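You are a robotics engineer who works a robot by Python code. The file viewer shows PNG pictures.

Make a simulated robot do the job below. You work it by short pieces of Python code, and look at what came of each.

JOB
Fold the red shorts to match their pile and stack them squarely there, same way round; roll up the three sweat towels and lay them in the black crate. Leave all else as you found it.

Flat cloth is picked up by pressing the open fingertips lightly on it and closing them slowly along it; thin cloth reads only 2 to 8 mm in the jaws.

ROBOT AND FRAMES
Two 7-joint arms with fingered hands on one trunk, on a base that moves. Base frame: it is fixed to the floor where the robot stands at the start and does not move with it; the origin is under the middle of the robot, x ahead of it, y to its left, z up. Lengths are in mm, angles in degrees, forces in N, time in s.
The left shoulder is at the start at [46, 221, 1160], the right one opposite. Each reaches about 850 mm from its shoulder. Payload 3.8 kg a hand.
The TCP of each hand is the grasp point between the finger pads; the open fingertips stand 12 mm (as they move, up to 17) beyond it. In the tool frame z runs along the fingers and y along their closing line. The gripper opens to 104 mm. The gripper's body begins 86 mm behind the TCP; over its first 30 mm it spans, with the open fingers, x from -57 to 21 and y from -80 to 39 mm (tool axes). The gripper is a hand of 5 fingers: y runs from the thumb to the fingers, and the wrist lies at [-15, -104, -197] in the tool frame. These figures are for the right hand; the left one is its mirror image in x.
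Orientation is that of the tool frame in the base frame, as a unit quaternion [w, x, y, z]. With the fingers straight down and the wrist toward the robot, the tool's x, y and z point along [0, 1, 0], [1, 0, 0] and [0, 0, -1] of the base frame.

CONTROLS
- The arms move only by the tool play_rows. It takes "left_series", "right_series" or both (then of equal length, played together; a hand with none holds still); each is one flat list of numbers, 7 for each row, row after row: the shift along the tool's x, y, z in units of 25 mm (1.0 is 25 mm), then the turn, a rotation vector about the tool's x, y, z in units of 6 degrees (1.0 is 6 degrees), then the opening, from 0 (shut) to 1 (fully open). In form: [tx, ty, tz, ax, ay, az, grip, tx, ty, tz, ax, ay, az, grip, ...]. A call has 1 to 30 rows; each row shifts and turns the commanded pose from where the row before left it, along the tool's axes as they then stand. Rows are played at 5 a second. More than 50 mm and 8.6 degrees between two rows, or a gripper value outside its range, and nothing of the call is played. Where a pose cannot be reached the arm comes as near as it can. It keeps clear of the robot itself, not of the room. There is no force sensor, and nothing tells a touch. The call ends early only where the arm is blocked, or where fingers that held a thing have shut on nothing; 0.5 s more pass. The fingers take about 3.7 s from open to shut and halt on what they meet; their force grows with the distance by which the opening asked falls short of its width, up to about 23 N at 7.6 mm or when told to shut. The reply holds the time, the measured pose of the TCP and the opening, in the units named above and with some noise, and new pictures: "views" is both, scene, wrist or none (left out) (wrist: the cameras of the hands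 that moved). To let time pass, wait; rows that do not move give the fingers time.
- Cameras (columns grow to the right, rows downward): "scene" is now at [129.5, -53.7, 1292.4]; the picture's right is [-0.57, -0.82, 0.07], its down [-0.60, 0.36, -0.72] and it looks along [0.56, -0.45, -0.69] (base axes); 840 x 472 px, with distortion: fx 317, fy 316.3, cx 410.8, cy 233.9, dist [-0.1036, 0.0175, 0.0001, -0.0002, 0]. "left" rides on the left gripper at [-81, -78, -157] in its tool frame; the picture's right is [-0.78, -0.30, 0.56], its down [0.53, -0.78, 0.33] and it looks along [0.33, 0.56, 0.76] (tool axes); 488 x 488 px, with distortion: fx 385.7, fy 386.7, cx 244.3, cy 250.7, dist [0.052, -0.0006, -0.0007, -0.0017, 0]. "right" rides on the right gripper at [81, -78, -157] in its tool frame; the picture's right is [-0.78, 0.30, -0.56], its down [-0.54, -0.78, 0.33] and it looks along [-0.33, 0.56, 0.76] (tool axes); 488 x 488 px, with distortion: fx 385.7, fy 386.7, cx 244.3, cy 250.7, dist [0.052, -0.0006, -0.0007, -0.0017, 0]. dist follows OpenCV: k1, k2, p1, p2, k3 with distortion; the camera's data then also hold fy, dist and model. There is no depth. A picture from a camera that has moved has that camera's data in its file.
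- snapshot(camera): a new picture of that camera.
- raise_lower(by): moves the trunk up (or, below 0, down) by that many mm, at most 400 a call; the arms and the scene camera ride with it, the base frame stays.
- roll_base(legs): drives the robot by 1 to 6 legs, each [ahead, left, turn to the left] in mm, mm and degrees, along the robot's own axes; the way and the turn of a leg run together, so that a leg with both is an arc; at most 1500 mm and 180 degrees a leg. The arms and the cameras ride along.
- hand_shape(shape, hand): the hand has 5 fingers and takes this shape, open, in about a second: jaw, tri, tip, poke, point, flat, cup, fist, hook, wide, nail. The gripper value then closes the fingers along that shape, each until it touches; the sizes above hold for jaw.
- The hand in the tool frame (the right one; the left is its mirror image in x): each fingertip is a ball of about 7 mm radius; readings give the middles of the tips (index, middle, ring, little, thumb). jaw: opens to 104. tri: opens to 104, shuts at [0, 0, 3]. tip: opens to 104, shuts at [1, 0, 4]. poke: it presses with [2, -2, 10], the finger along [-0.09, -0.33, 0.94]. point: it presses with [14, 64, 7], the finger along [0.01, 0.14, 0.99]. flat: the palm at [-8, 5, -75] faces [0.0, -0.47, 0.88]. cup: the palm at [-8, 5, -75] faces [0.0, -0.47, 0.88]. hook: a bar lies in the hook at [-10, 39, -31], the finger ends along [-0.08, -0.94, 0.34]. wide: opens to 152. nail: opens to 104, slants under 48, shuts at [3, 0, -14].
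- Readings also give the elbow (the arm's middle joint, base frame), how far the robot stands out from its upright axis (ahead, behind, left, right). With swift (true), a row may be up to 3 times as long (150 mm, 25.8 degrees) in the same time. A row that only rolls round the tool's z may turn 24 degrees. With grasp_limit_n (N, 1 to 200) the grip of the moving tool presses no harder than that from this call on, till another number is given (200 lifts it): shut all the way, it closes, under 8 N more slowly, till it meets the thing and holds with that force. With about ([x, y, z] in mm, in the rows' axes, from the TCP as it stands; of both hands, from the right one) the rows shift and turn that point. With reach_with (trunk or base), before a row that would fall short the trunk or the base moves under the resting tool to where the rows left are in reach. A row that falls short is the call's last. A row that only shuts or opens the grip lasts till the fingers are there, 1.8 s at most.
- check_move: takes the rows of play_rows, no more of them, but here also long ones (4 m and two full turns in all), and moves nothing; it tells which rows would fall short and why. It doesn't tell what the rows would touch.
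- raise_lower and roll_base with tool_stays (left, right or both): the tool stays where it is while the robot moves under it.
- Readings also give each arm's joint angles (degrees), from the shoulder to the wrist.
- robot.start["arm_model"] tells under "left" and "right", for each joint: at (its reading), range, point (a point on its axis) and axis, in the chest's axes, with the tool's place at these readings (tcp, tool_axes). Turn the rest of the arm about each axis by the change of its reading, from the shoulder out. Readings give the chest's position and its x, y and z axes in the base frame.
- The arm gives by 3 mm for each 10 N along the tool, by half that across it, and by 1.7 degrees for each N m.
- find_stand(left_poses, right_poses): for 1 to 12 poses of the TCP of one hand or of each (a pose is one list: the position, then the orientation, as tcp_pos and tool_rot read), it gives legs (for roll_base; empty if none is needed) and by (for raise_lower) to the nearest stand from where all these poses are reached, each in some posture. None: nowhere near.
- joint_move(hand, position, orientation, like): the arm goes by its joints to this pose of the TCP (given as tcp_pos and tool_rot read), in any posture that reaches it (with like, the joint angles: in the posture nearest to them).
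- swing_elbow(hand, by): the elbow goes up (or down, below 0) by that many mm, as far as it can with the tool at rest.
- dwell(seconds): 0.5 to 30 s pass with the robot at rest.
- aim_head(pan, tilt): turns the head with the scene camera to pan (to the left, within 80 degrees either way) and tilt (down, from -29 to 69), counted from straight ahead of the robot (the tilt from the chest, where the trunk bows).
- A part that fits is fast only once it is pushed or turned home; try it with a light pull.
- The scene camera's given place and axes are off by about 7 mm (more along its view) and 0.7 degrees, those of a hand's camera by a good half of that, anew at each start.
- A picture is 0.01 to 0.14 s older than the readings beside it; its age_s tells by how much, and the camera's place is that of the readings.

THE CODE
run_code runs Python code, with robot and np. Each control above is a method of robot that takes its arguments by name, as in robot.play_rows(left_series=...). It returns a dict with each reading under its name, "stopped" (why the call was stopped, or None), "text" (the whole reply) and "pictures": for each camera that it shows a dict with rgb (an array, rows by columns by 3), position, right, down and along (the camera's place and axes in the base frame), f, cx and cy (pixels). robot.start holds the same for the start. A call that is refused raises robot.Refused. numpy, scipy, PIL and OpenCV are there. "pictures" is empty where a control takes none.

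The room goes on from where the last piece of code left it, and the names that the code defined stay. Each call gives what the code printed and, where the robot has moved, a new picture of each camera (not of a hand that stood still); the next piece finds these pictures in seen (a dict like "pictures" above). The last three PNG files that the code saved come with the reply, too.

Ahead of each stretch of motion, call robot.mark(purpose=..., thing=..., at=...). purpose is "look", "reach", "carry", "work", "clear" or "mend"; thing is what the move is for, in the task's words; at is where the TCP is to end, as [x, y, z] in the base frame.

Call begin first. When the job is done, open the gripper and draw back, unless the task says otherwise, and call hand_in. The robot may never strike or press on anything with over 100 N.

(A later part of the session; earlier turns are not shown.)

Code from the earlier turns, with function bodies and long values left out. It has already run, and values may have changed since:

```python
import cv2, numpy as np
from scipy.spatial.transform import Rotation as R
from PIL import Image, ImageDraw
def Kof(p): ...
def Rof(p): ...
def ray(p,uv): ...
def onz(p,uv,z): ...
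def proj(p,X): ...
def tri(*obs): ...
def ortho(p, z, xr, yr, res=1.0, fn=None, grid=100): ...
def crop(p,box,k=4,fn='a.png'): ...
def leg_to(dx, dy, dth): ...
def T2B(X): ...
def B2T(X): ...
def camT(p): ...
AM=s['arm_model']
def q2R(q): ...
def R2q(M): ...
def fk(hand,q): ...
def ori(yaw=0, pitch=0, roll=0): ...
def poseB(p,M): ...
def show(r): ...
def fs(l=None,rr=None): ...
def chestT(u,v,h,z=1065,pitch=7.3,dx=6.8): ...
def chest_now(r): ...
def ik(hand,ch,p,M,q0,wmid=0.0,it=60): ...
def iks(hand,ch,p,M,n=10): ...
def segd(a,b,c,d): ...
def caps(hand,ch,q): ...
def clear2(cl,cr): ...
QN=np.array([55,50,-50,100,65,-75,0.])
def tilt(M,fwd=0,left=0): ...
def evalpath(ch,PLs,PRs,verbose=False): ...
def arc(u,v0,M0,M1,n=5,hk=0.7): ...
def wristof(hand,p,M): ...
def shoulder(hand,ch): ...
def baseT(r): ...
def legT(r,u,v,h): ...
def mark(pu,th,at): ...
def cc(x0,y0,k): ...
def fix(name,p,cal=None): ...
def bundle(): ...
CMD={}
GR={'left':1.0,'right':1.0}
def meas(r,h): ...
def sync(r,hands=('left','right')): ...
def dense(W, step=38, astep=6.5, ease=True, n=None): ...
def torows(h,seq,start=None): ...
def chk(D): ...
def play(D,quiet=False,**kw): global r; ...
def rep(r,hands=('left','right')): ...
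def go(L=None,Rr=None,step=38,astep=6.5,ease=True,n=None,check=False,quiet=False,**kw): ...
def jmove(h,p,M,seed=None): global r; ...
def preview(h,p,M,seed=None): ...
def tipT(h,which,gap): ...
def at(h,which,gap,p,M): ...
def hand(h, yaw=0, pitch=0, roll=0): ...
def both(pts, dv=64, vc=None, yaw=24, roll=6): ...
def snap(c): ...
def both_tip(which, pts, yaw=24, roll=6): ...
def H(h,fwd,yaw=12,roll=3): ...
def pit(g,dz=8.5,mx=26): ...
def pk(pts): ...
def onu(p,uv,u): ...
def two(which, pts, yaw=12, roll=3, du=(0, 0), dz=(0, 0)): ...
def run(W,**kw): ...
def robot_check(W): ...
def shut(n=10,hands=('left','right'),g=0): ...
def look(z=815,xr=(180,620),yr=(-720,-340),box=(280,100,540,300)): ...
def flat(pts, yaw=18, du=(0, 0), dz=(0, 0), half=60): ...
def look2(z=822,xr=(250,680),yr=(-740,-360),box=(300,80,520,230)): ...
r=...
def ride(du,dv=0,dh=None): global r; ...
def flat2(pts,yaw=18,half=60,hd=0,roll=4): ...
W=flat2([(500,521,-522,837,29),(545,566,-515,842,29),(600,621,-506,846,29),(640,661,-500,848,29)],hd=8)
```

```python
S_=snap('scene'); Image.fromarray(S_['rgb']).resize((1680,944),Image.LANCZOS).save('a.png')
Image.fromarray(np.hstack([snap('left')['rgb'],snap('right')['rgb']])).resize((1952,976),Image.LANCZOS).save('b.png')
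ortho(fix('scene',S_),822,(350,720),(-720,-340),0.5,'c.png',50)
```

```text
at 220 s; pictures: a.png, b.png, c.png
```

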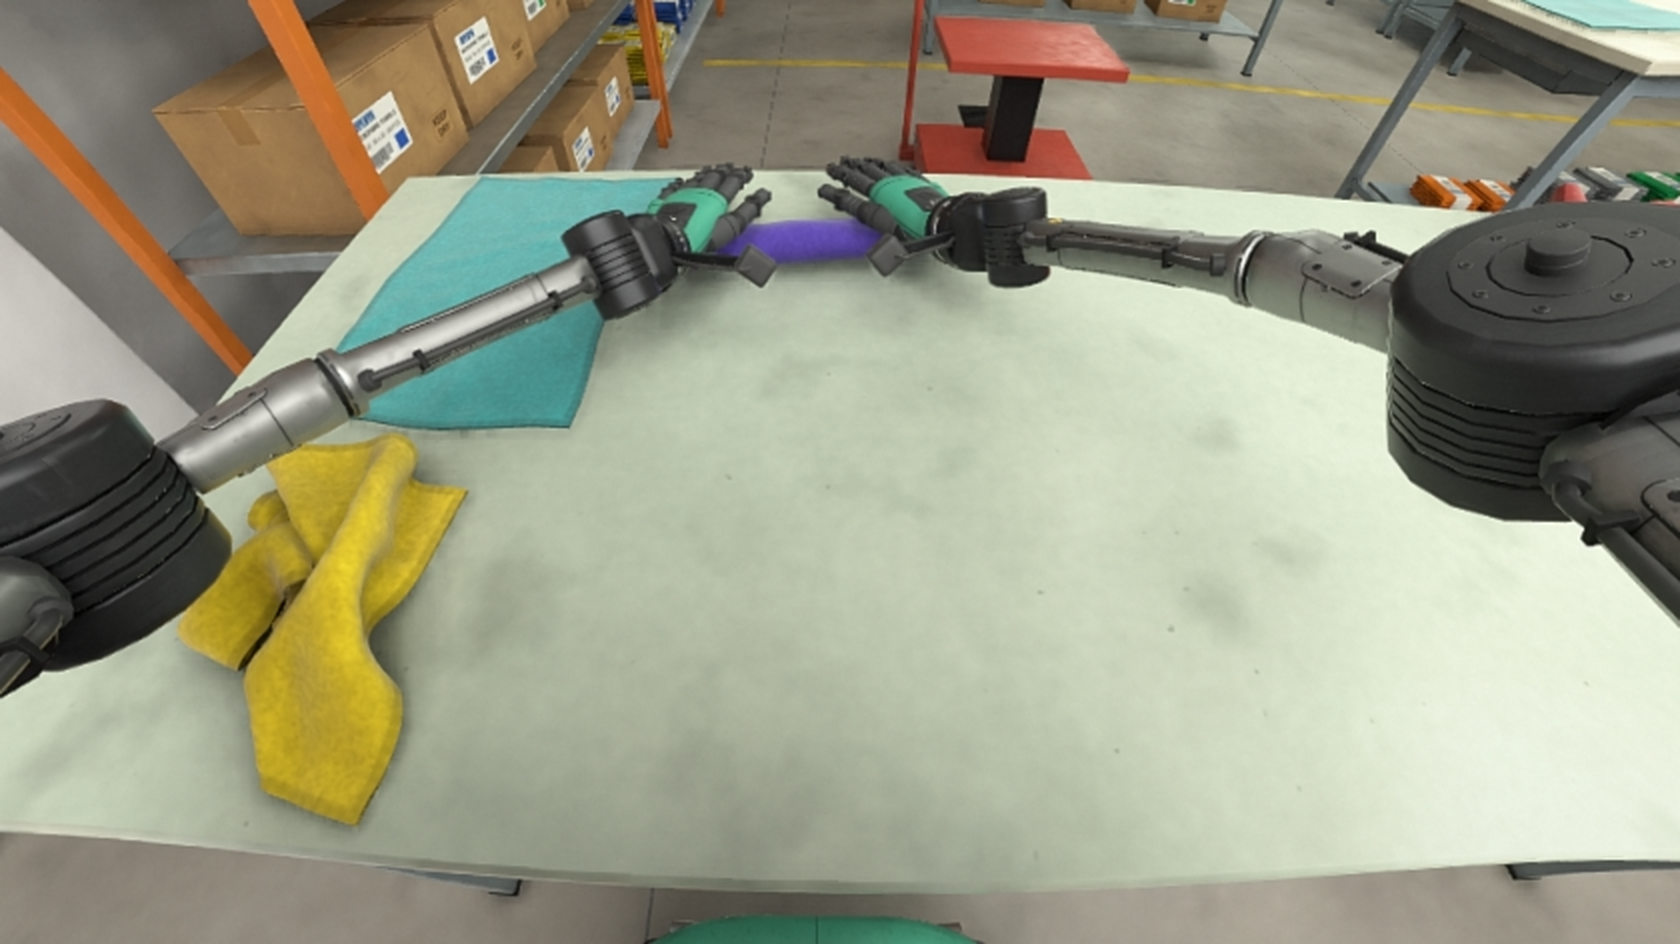

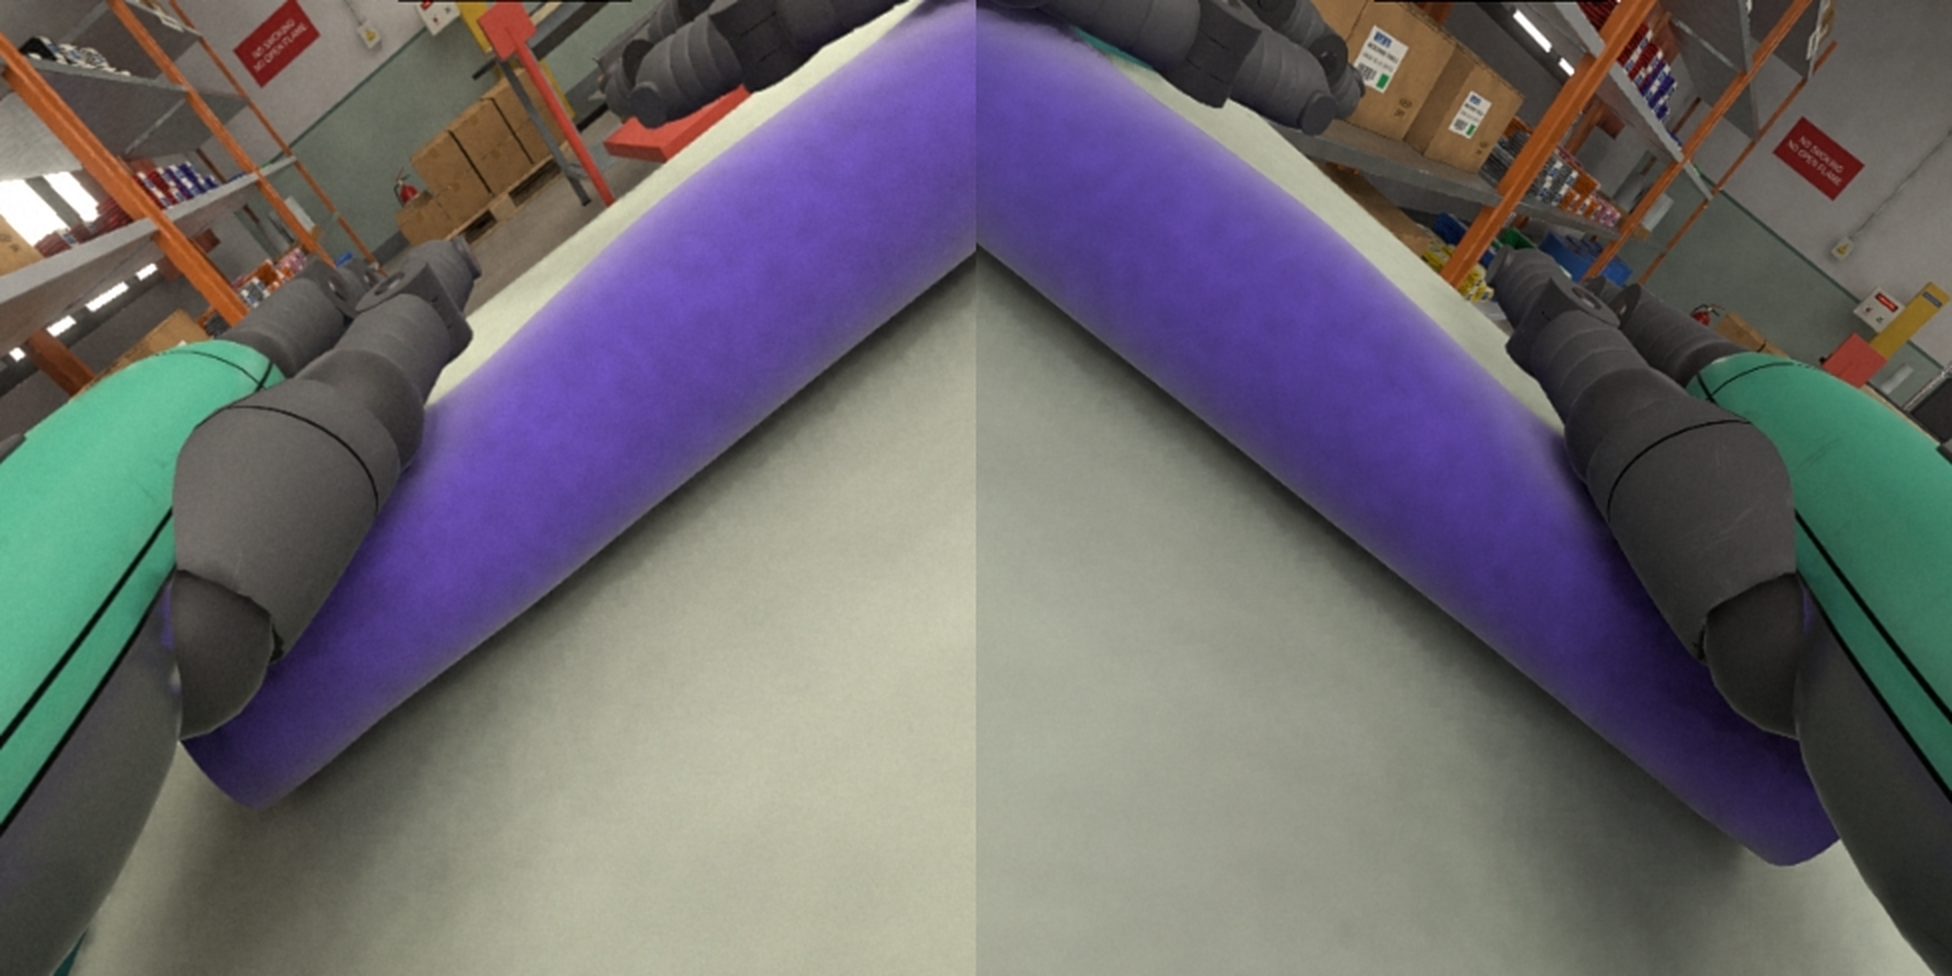

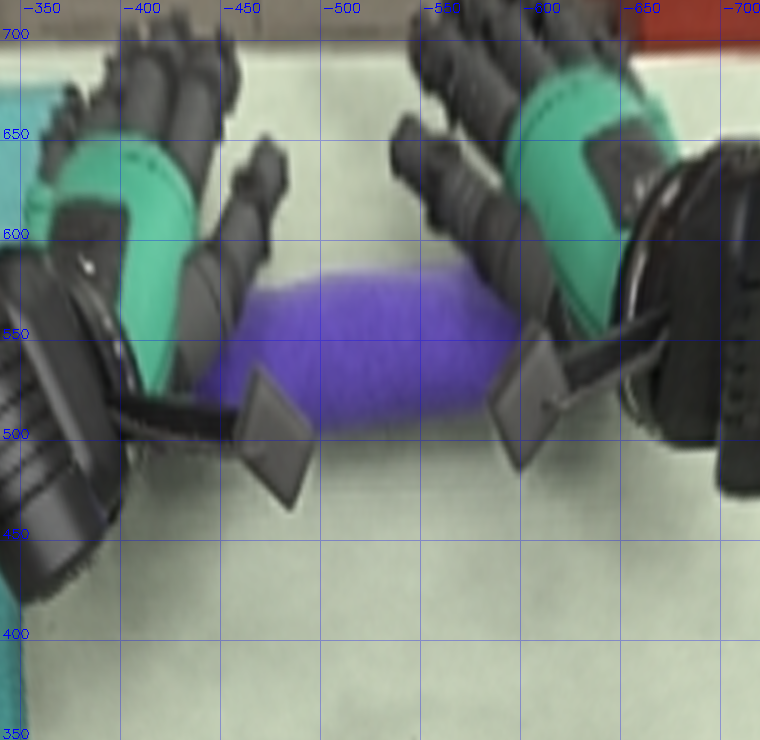

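```python
p0,M0=CMD['right']
Mg=ori(8,8,0)
W=dict(Rr=[(p0+[-3,0,30],M0,104),(np.array([552,-562,885.]),ori(12,14,0),104)])
W2=dict(Rr=W['Rr']+[(np.array([541,-537,860.]),Mg,104),(np.array([541,-537,850.]),Mg,104)])
go(**W2,check=True)
mark('reach','purple sweat towel roll',[541,-537,821])
run(W)
r=robot.hand_shape(shape='jaw',hand='right'); GR['right']=1.0; rep(r)
look(z=825,xr=(380,680),yr=(-720,-360),box=(300,60,540,200))
```

```text
check 7 rows: every row is in reach
right fingertips at the last pose, as now bent (base frame): [[1135.0, -459.0, 887.0], [1156.0, -473.0, 884.0], [1159.0, -496.0, 887.0], [1151.0, -526.0, 897.0], [1084.0, -456.0, 904.0]]
right [ 552.4 -562.1  884.9] dev [ 0.4 -0.1 -0.1] ang 0.2 gap 0.0 q [96, 12, -71, 56, 46, -55, 35] elb [ 143. -796. 1012.] tips [[11.4, 95.4, -24.2], [-10.6, 105.7, -18.8], [41.3, 57.7, -46.6]]
t 223.9 chest z 1057.9
left [ 554.9 -440.5  780.6] dev [ 0.1  0.4 -0.8] ang 0.1 gap 96.1 q [83, 29, -80, 69, 18, -31, 66] elb [ 106. -201.  952.] tips [[-11.8, 96.0, -25.1], [11.4, 106.1, -18.7], [-39.7, 56.0, -46.3]]
right [ 552.5 -561.9  884.8] dev [ 0.5  0.1 -0.2] ang 0.2 gap 97.2 q [96, 12, -71, 56, 46, -54, 35] elb [ 143. -796. 1011.] tips [[5.9, 60.1, 1.9], [-11.4, 62.6, 3.7], [8.7, -54.2, 4.2]]
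t 225.2 chest z 1057.9
at 227 s; pictures: scene, right, a.png, b.png
```

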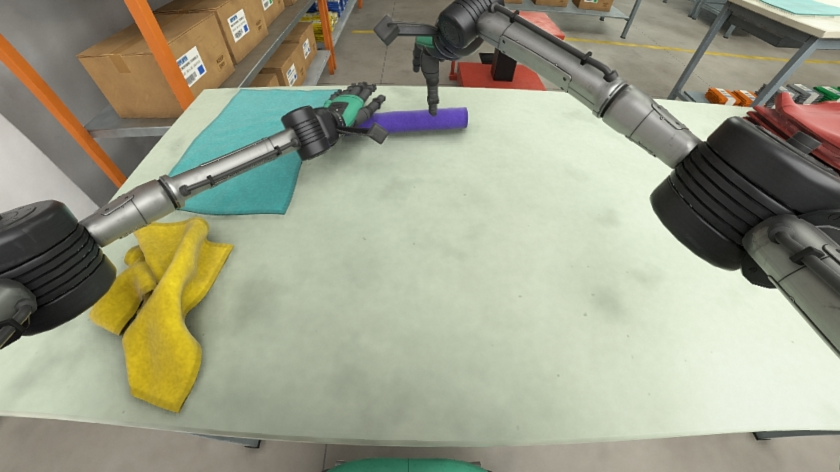

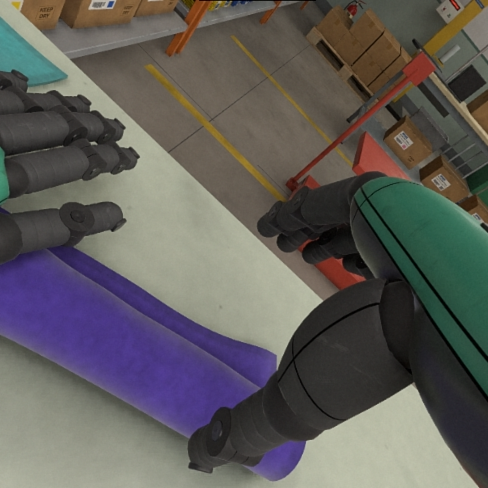

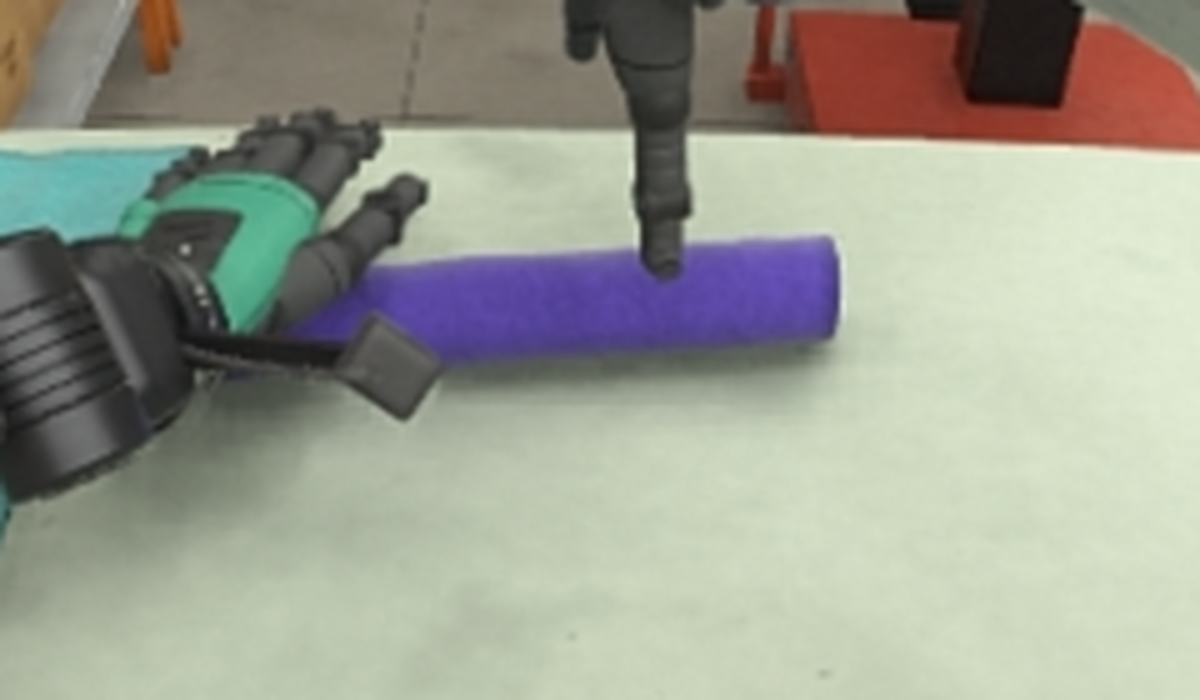

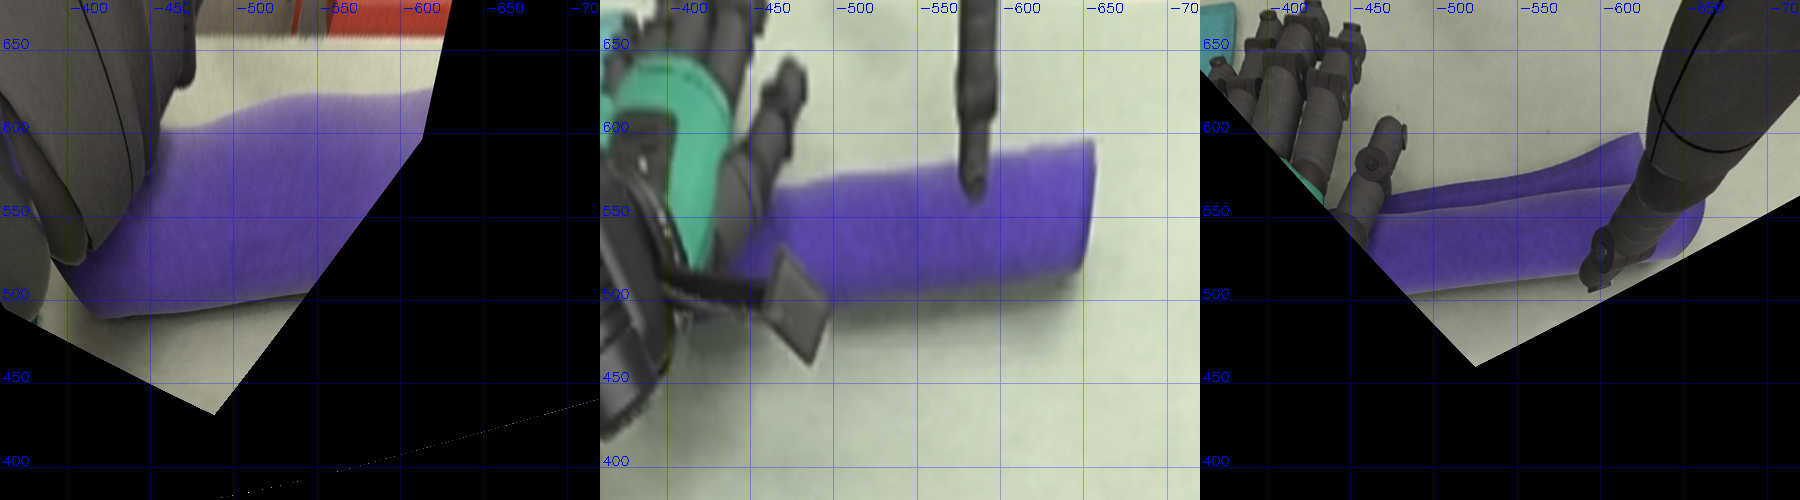

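```python
Mg=ori(7,18,0); c=np.array([537,-530,0.]); d=np.array([np.cos(np.radians(7)),np.sin(np.radians(7)),0])
W=dict(Rr=[at('right','thumb',80,c-38*d+[0,-4,850],Mg),at('right','thumb',68,c-34*d+[0,0,814],Mg)])
for w in W['Rr']: print(w[0], w[0]+Mg@[81,-78,-157])
print('Lcam',CMD['left'][0]+CMD['left'][1]@[-81,-78,-157])
W2=dict(Rr=[at('right','thumb',44,c-27*d+[0,0,813],Mg),at('right','thumb',20,c-17*d+[0,0,813],Mg)])
print(W2['Rr'][-1][0])
go(Rr=W['Rr']+W2['Rr'],check=True)
print(AM['right']['range'])
```

```text
[ 542.7 -533.3  867.5] [ 411.  -467.9  992.7]
[ 541.  -529.5  829.6] [ 409.4 -464.1  954.8]
Lcam [ 399.8 -488.6  886.3]
[ 535.2 -530.2  821.2]
check 17 rows: every row is in reach
right fingertips at the last pose, as now bent (base frame): [[1101.0, -479.0, 838.0], [1111.0, -493.0, 836.0], [1118.0, -507.0, 840.0], [1118.0, -525.0, 856.0], [1007.0, -541.0, 802.0]]
[[-66.0, 170.0], [-23.0, 147.0], [-147.0, 147.0], [2.0, 144.0], [-164.0, 164.0], [-115.0, 115.0], [-172.0, 172.0]]
at 231 s; pictures: scene
```

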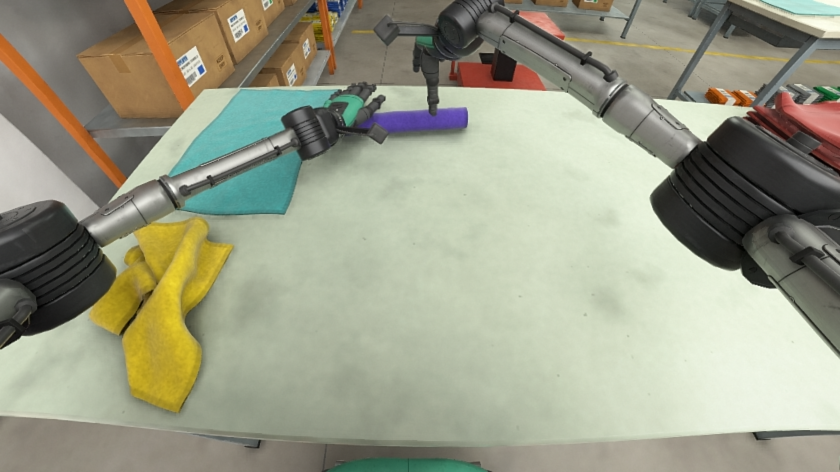

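```python
mark('reach','purple sweat towel roll',W2['Rr'][-1][0])
go(Rr=W['Rr']+W2['Rr'])
look(z=825,xr=(380,680),yr=(-720,-360),box=(300,60,540,200))
```

```text
right [ 535.5 -529.7  821.9] dev [0.3 0.5 0.7] ang 0.2 gap 20.5 q [90, 11, -77, 61, 30, -53, 55] elb [ 137. -789.  978.] tips [[6.5, 16.7, 4.1], [-11.1, 16.3, 2.7], [1.4, -12.2, 1.6]]
t 236.6 chest z 1058.2
at 237 s; pictures: scene, right, a.png, b.png
```

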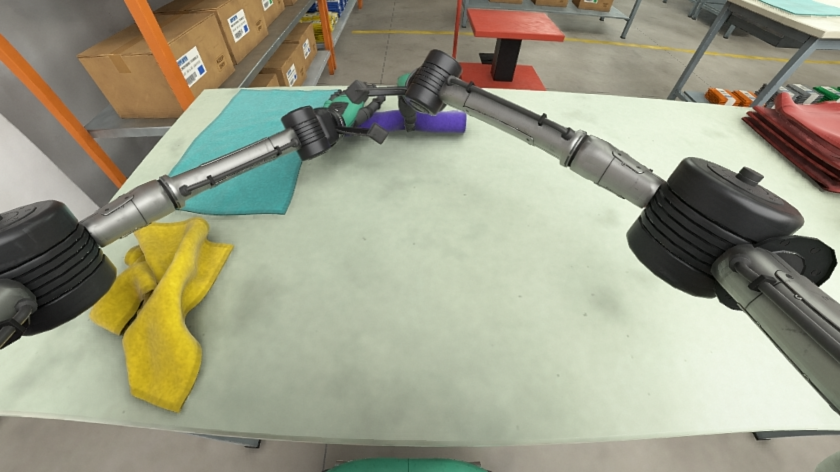

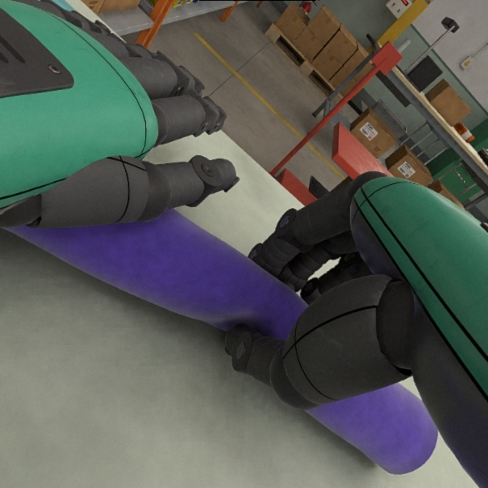

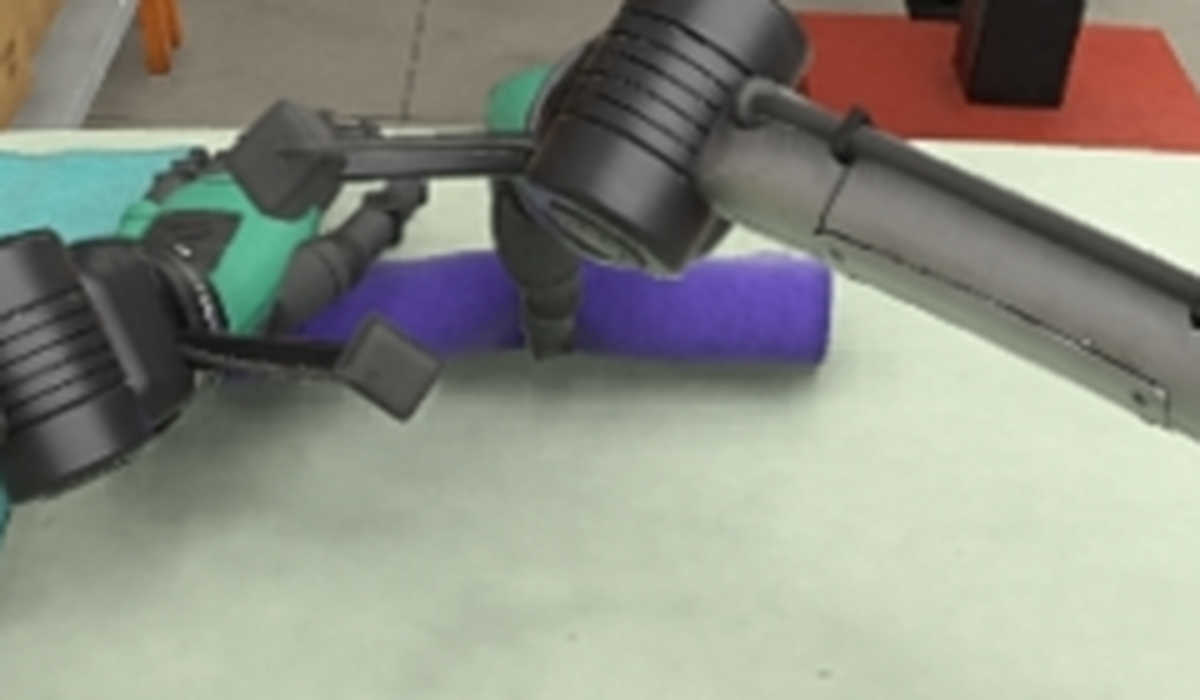

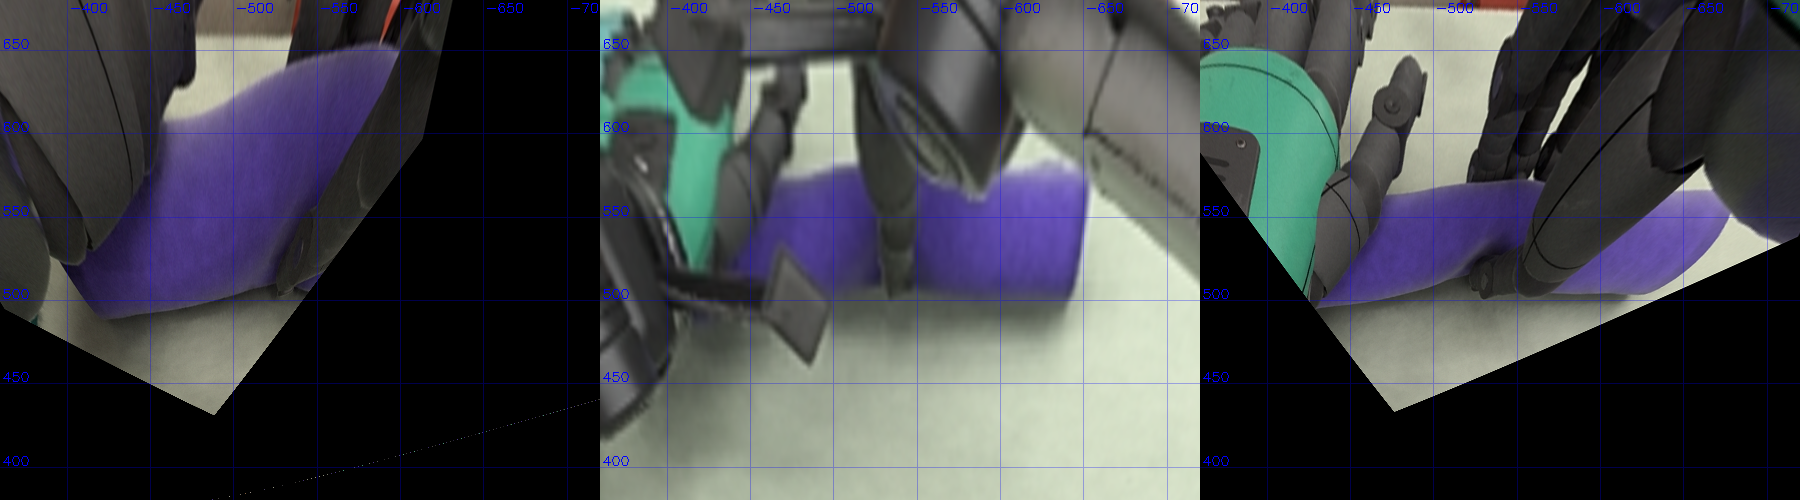

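```python
print(QN)
ch=chest_now(r); b=baseT(r); print(b,ch)
def chest_at(u,v,h=0,dz=0):
    c,Rc=chest_now(r); u0,v0,h0=baseT(r); Rz=R.from_euler('z',h-h0,degrees=True).as_matrix()
    return (Rz@(c-[u0,v0,0])+[u,v,dz],Rz@Rc)
q0=np.array(r['right_joint angles'])
for bu in (-330,-380,-430,-480):
  for bv in (-1300,-1400):
    for p in (-20,-35):
        q,e,el,w=ik('right',chest_at(bu,bv,0),[62,-1510,830],ori(4.5,p,0),q0,0.2)
        print(bu,bv,p,np.round(q),round(e,1),el.round(),w.round())
```

```text
[ 55.  50. -50. 100.  65. -75.   0.]
(np.float64(-228.67233855489553), np.float64(-542.6007386465993), np.float64(0.1999999999999993)) (array([-184.6, -540.2, 1058.2]), array([[ 1. ,  0. ,  0.3],
       [-0. ,  1. , -0. ],
       [-0.3,  0. ,  1. ]]))
-330 -1300 -20 [ 79.  76. -62. 138.  73. -86.  55.] 0.0 [ -155. -1796.  1017.] [   33. -1527.  1051.]
-330 -1300 -35 [ 90.  67. -72. 125.  85. -95.  52.] 0.0 [ -114. -1778.  1020.] [   91. -1523.  1052.]
-330 -1400 -20 [ 95.  55. -79. 135.  71. -91.  73.] 0.0 [  -60. -1842.  1020.] [   33. -1527.  1051.]
-330 -1400 -35 [ 99.  50. -83. 122.  86. -93.  67.] 0.0 [  -40. -1824.  1028.] [   91. -1523.  1052.]
-380 -1300 -20 [ 84.  69. -67. 127.  73. -87.  51.] 0.0 [ -173. -1782.  1012.] [   33. -1527.  1051.]
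-380 -1300 -35 [ 93.  61. -75. 114.  85. -95.  47.] 0.0 [ -135. -1761.  1020.] [   91. -1523.  1052.]
-380 -1400 -20 [ 95.  51. -79. 124.  71. -90.  67.] 0.0 [  -96. -1829.  1018.] [   33. -1527.  1051.]
-380 -1400 -35 [ 99.  45. -82. 111.  85. -93.  60.] 0.0 [  -74. -1807.  1028.] [   91. -1523.  1052.]
-430 -1300 -20 [ 88.  62. -69. 116.  72. -86.  47.] 0.0 [ -192. -1764.  1009.] [   33. -1527.  1051.]
-430 -1300 -35 [ 95.  54. -77. 101.  84. -94.  42.] 0.0 [ -156. -1739.  1020.] [   91. -1523.  1052.]
-430 -1400 -20 [ 95.  46. -78. 113.  71. -88.  60.] 0.0 [ -130. -1812.  1015.] [   33. -1527.  1051.]
-430 -1400 -35 [ 99.  40. -82.  99.  84. -94.  53.] 0.0 [ -107. -1785.  1026.] [   91. -1523.  1052.]
-480 -1300 -20 [ 90.  55. -71. 104.  72. -86.  42.] 0.0 [ -213. -1742.  1007.] [   33. -1527.  1051.]
-480 -1300 -35 [ 96.  46. -77.  88.  82. -95.  35.] 0.0 [ -178. -1711.  1020.] [   91. -1523.  1052.]
-480 -1400 -20 [ 95.  41. -77. 101.  70. -87.  53.] 0.0 [ -162. -1790.  1013.] [   33. -1527.  1051.]
-480 -1400 -35 [ 99.  33. -81.  85.  83. -94.  46.] 0.0 [ -140. -1756.  1024.] [   91. -1523.  1052.]
at 237 s; pictures: none, as the robot has not moved
```

```python
pl,Ml=CMD['left']; pr,Mr=CMD['right']
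L=[(pl+[0,5,17],tilt(Ml,3),104),(pl+[-25,95,42],tilt(Ml,3),104),(np.array([440,-300,900.]),hand('left',12,20,3),104),(np.array([240,-300,950.]),H('left',5),104)]
Rr=[(pr,Mr,16),(pr+[0,0,4],Mr,16),(pr+[-40,-45,95],ori(6,12,0),16),(np.array([260,-740,965.]),ori(4.5,5,0),16)]
mark('carry','purple sweat towel roll',Rr[-1][0])
run(dict(L=L,Rr=Rr))
```

```text
left [ 240.3 -299.7  950.2] dev [0.3 0.3 0.2] ang 0.3 gap 96.1 q [111, 87, -78, 135, 79, -68, 40] elb [-103.  -29. 1059.] tips [[-11.8, 96.0, -25.1], [11.4, 106.1, -18.7], [-39.7, 56.0, -46.3]]
right [ 259.7 -739.4  965.5] dev [-0.3  0.6  0.5] ang 0.2 gap 14.0 q [92, 70, -56, 133, 67, -86, 54] elb [  -22. -1027.  1038.] tips [[6.1, 16.2, 4.1], [-11.1, 14.9, 3.6], [-0.6, -16.1, 2.9]]
t 240.3 chest z 1058.5
at 241 s; pictures: scene, right, left
```

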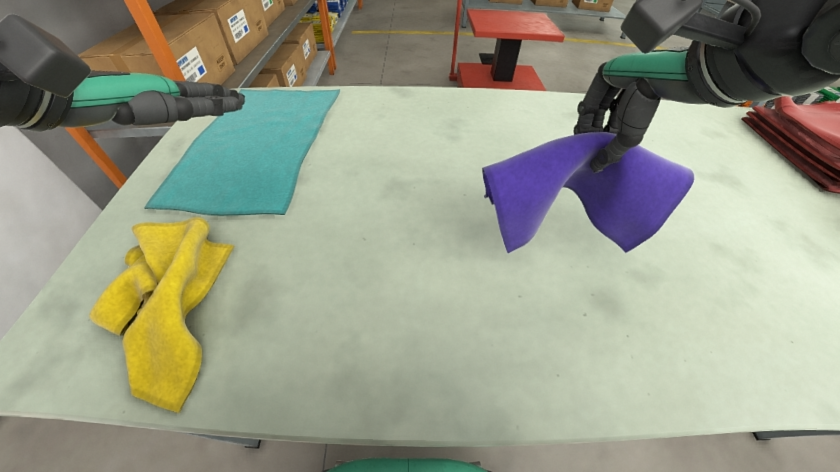

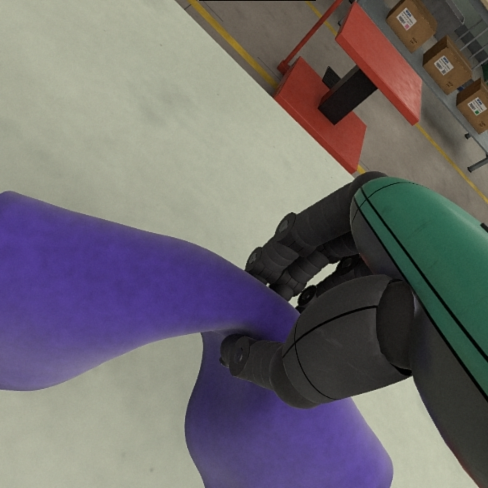

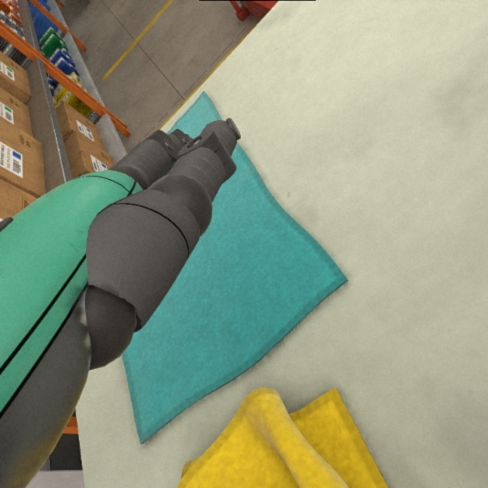

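```python
S_=snap('scene'); crop(S_,(460,80,720,280),5,'a.png')
Rp=snap('right'); Image.fromarray(Rp['rgb']).resize((976,976),Image.LANCZOS).save('b.png')
cs=fix('scene',S_)
for uv in [(507,252),(626,251),(483,170),(693,176),(565,187),(490,200)]:
    d=ray(cs,uv)[0]; o=cs['position']
    print(uv,[ (o+d*(u-o[0])/d[0]).round().tolist() for u in (220,245,270)])
```

```text
(507, 252) [[220.0, -671.0, 829.0], [245.0, -685.0, 794.0], [270.0, -698.0, 758.0]]
(626, 251) [[220.0, -840.0, 832.0], [245.0, -871.0, 797.0], [270.0, -902.0, 762.0]]
(483, 170) [[220.0, -613.0, 969.0], [245.0, -620.0, 948.0], [270.0, -627.0, 927.0]]
(693, 176) [[220.0, -843.0, 970.0], [245.0, -874.0, 950.0], [270.0, -905.0, 929.0]]
(565, 187) [[220.0, -705.0, 948.0], [245.0, -722.0, 925.0], [270.0, -738.0, 902.0]]
(490, 200) [[220.0, -628.0, 927.0], [245.0, -637.0, 902.0], [270.0, -646.0, 876.0]]
at 246 s; pictures: a.png, b.png
```

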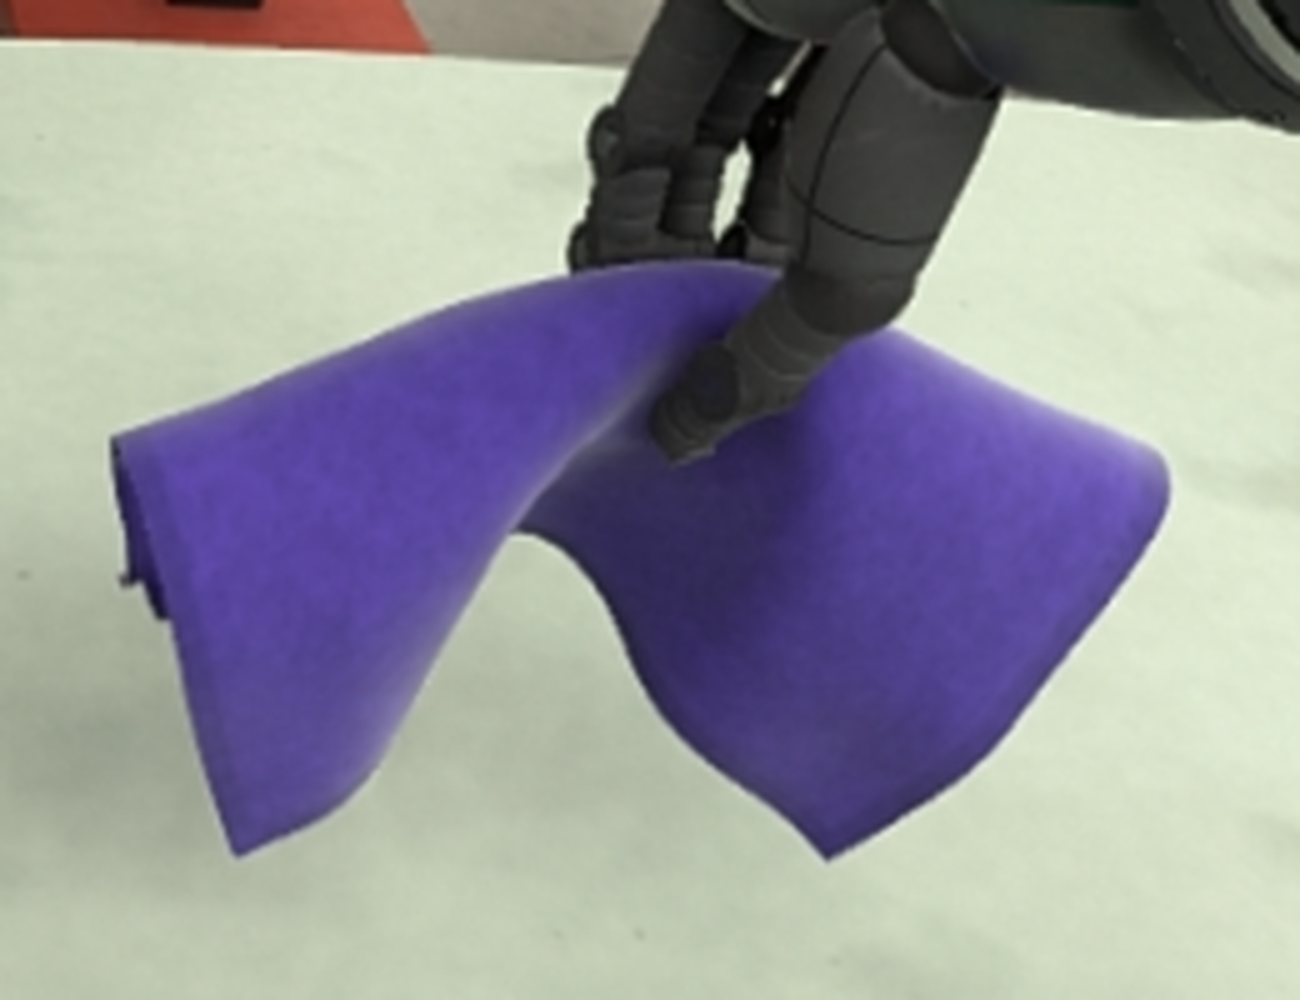

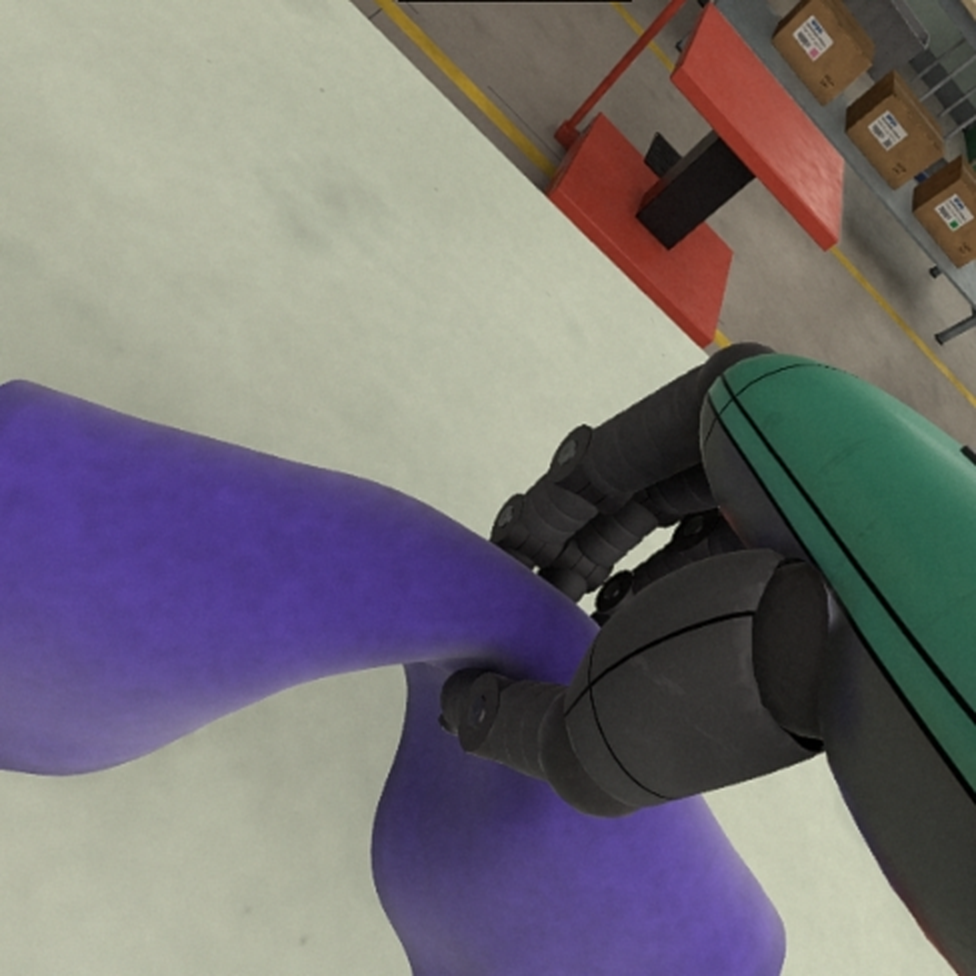

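```python
mark('carry','purple sweat towel roll',[190,-1497,1005])
run(dict(Rr=[(np.array([340,-740,1005.]),ori(4.5,8,0),16)]))
r=robot.roll_base(legs=[legT(r,-380,-1300,0)]); sync(r); show(r)
S_=snap('scene'); Image.fromarray(S_['rgb']).resize((1680,944),Image.LANCZOS).save('a.png')
ortho(fix('scene',S_),875,(-50,400),(-1750,-1250),0.5,'b.png',50)
```

```text
right [ 340.8 -739.4 1005.1] dev [0.8 0.6 0.1] ang 0.3 gap 14.0 q [98, 58, -58, 115, 64, -85, 46] elb [  29. -997. 1042.] tips [[6.1, 16.2, 4.1], [-11.1, 14.9, 3.6], [-0.6, -16.1, 2.9]]
t 248.2 chest z 1057.8
left [   87.9 -1051.5   949.3] gap 96.1 z [  8.   -5.5 -99.5] y [ 97.5 -20.5   9. ] q [111.5, 87.1, -78.0, 135.0, 79.0, -67.9, 40.0] elb [-256.7 -783.4 1057.7]
right [  190.4 -1490.6  1005.4] gap 14.0 z [ 13.7   0.8 -99.1] y [98.7  8.8 13.7] q [98.1, 58.5, -57.5, 115.2, 63.9, -85.4, 46.0] elb [ -120.5 -1751.   1042. ]
base [ -379.4 -1292.9] 0.3 chest [ -335.5 -1294.2  1057.5] pitch 15.2 trunk [-138.0, 319.0] t 253.4 stopped None
at 254 s; pictures: scene, right, left, a.png, b.png
```

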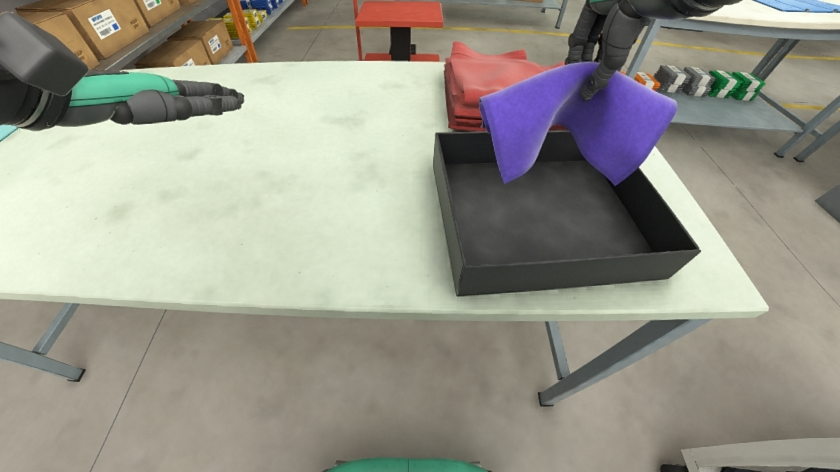

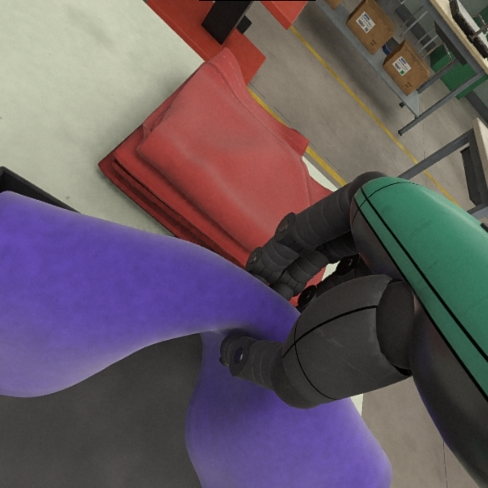

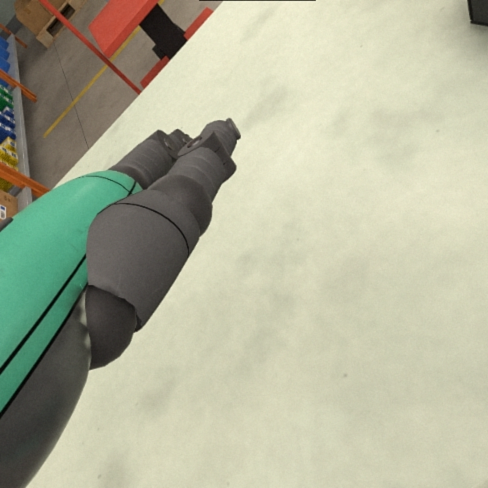

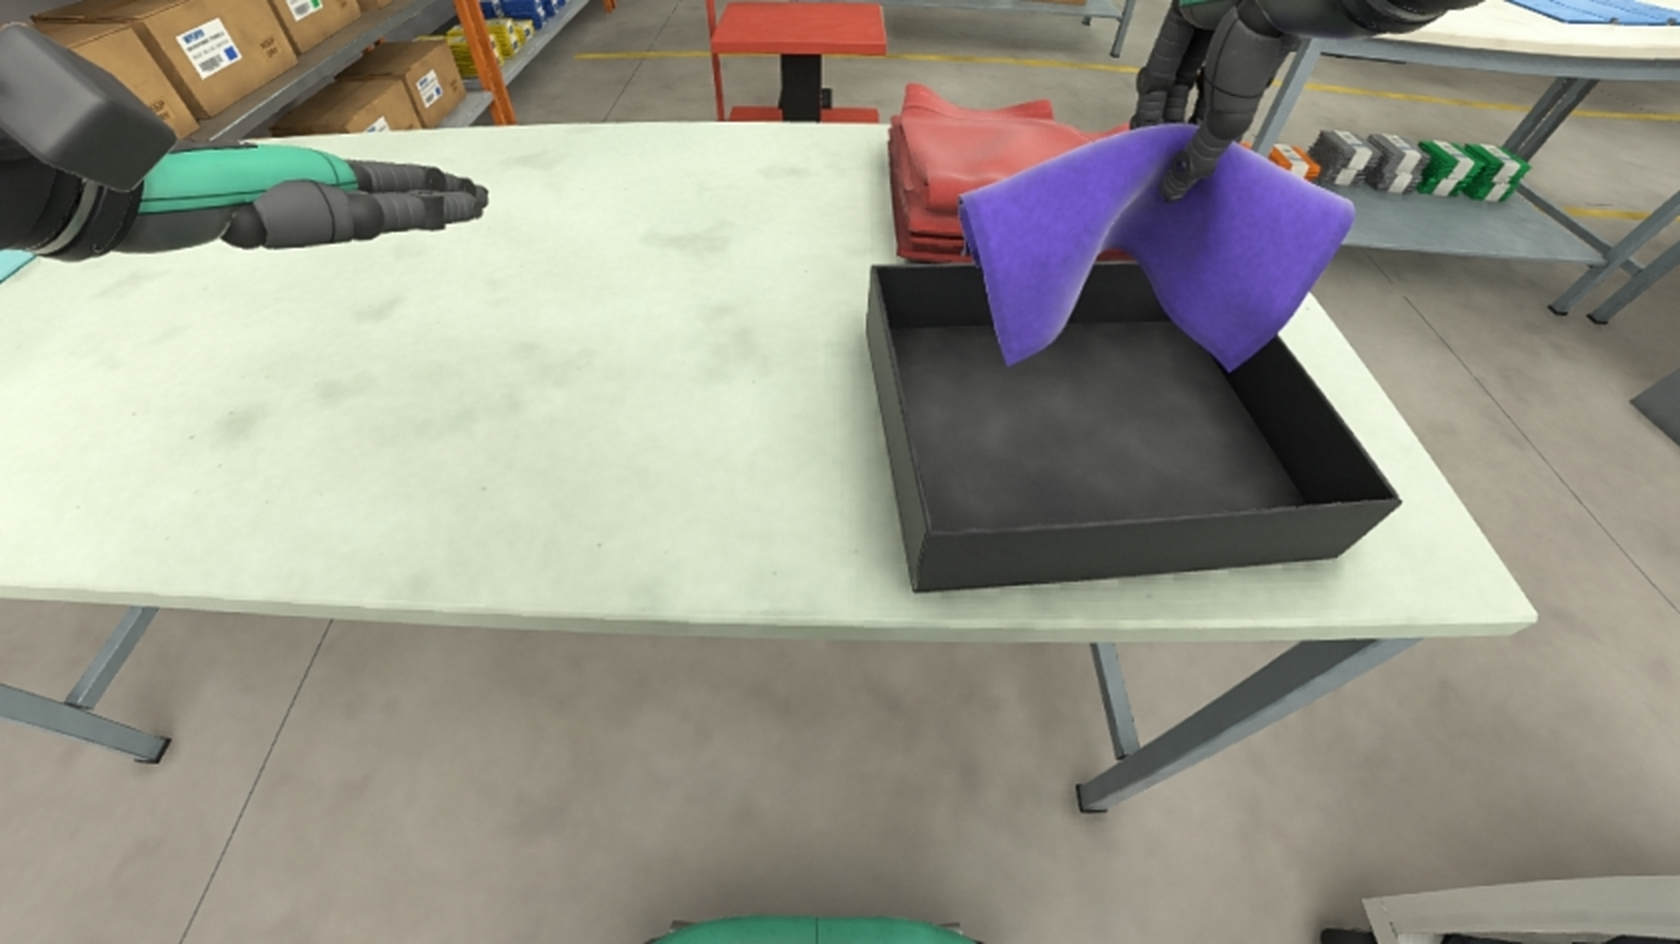

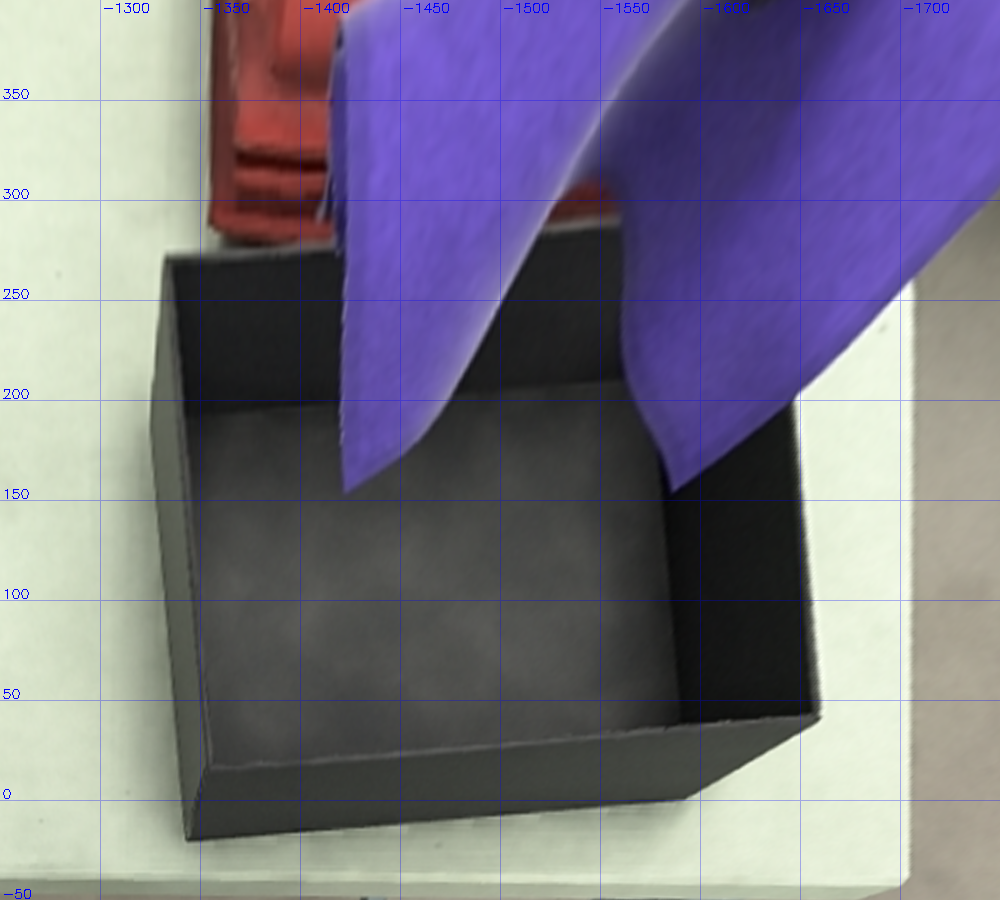

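```python
cs=fix('scene',S_)
print(onz(cs,(457.3,295),805),onz(cs,(669,278),805),onz(cs,(463.5,266),875),onz(cs,(700,250.5),875), onz(cs,(445,163.5),809), onz(cs,(586,160.5),809))
W=dict(Rr=[(np.array([190,-1491,930.]),ori(4.7,6,0),16),(np.array([135,-1496,875.]),ori(4.7,-8,0),16),(np.array([88,-1499,843.]),ori(4.7,-24,0),16)])
mark('carry','purple sweat towel roll',[60,-1501,832])
if robot_check(W): go(**W,step=25)
S_=snap('scene'); crop(S_,(420,100,720,310),5,'a.png')
```

```text
[   16.8 -1355.6   805. ] [   42.2 -1664.3   805. ] [   16.4 -1353.7   875. ] [   40.5 -1659.1   875. ] [  274.5 -1353.8   809. ] [  295.4 -1622.5   809. ]
right [   88.1 -1499.4   842.5] dev [ 0.1 -0.4 -0.5] ang 0.6 gap 14.0 q [86, 62, -65, 118, 76, -92, 49] elb [ -140. -1761.  1006.] tips [[6.1, 16.2, 4.1], [-11.1, 14.9, 3.6], [-0.6, -16.1, 2.9]]
t 256.7 chest z 1057.6
at 257 s; pictures: scene, right, a.png
```

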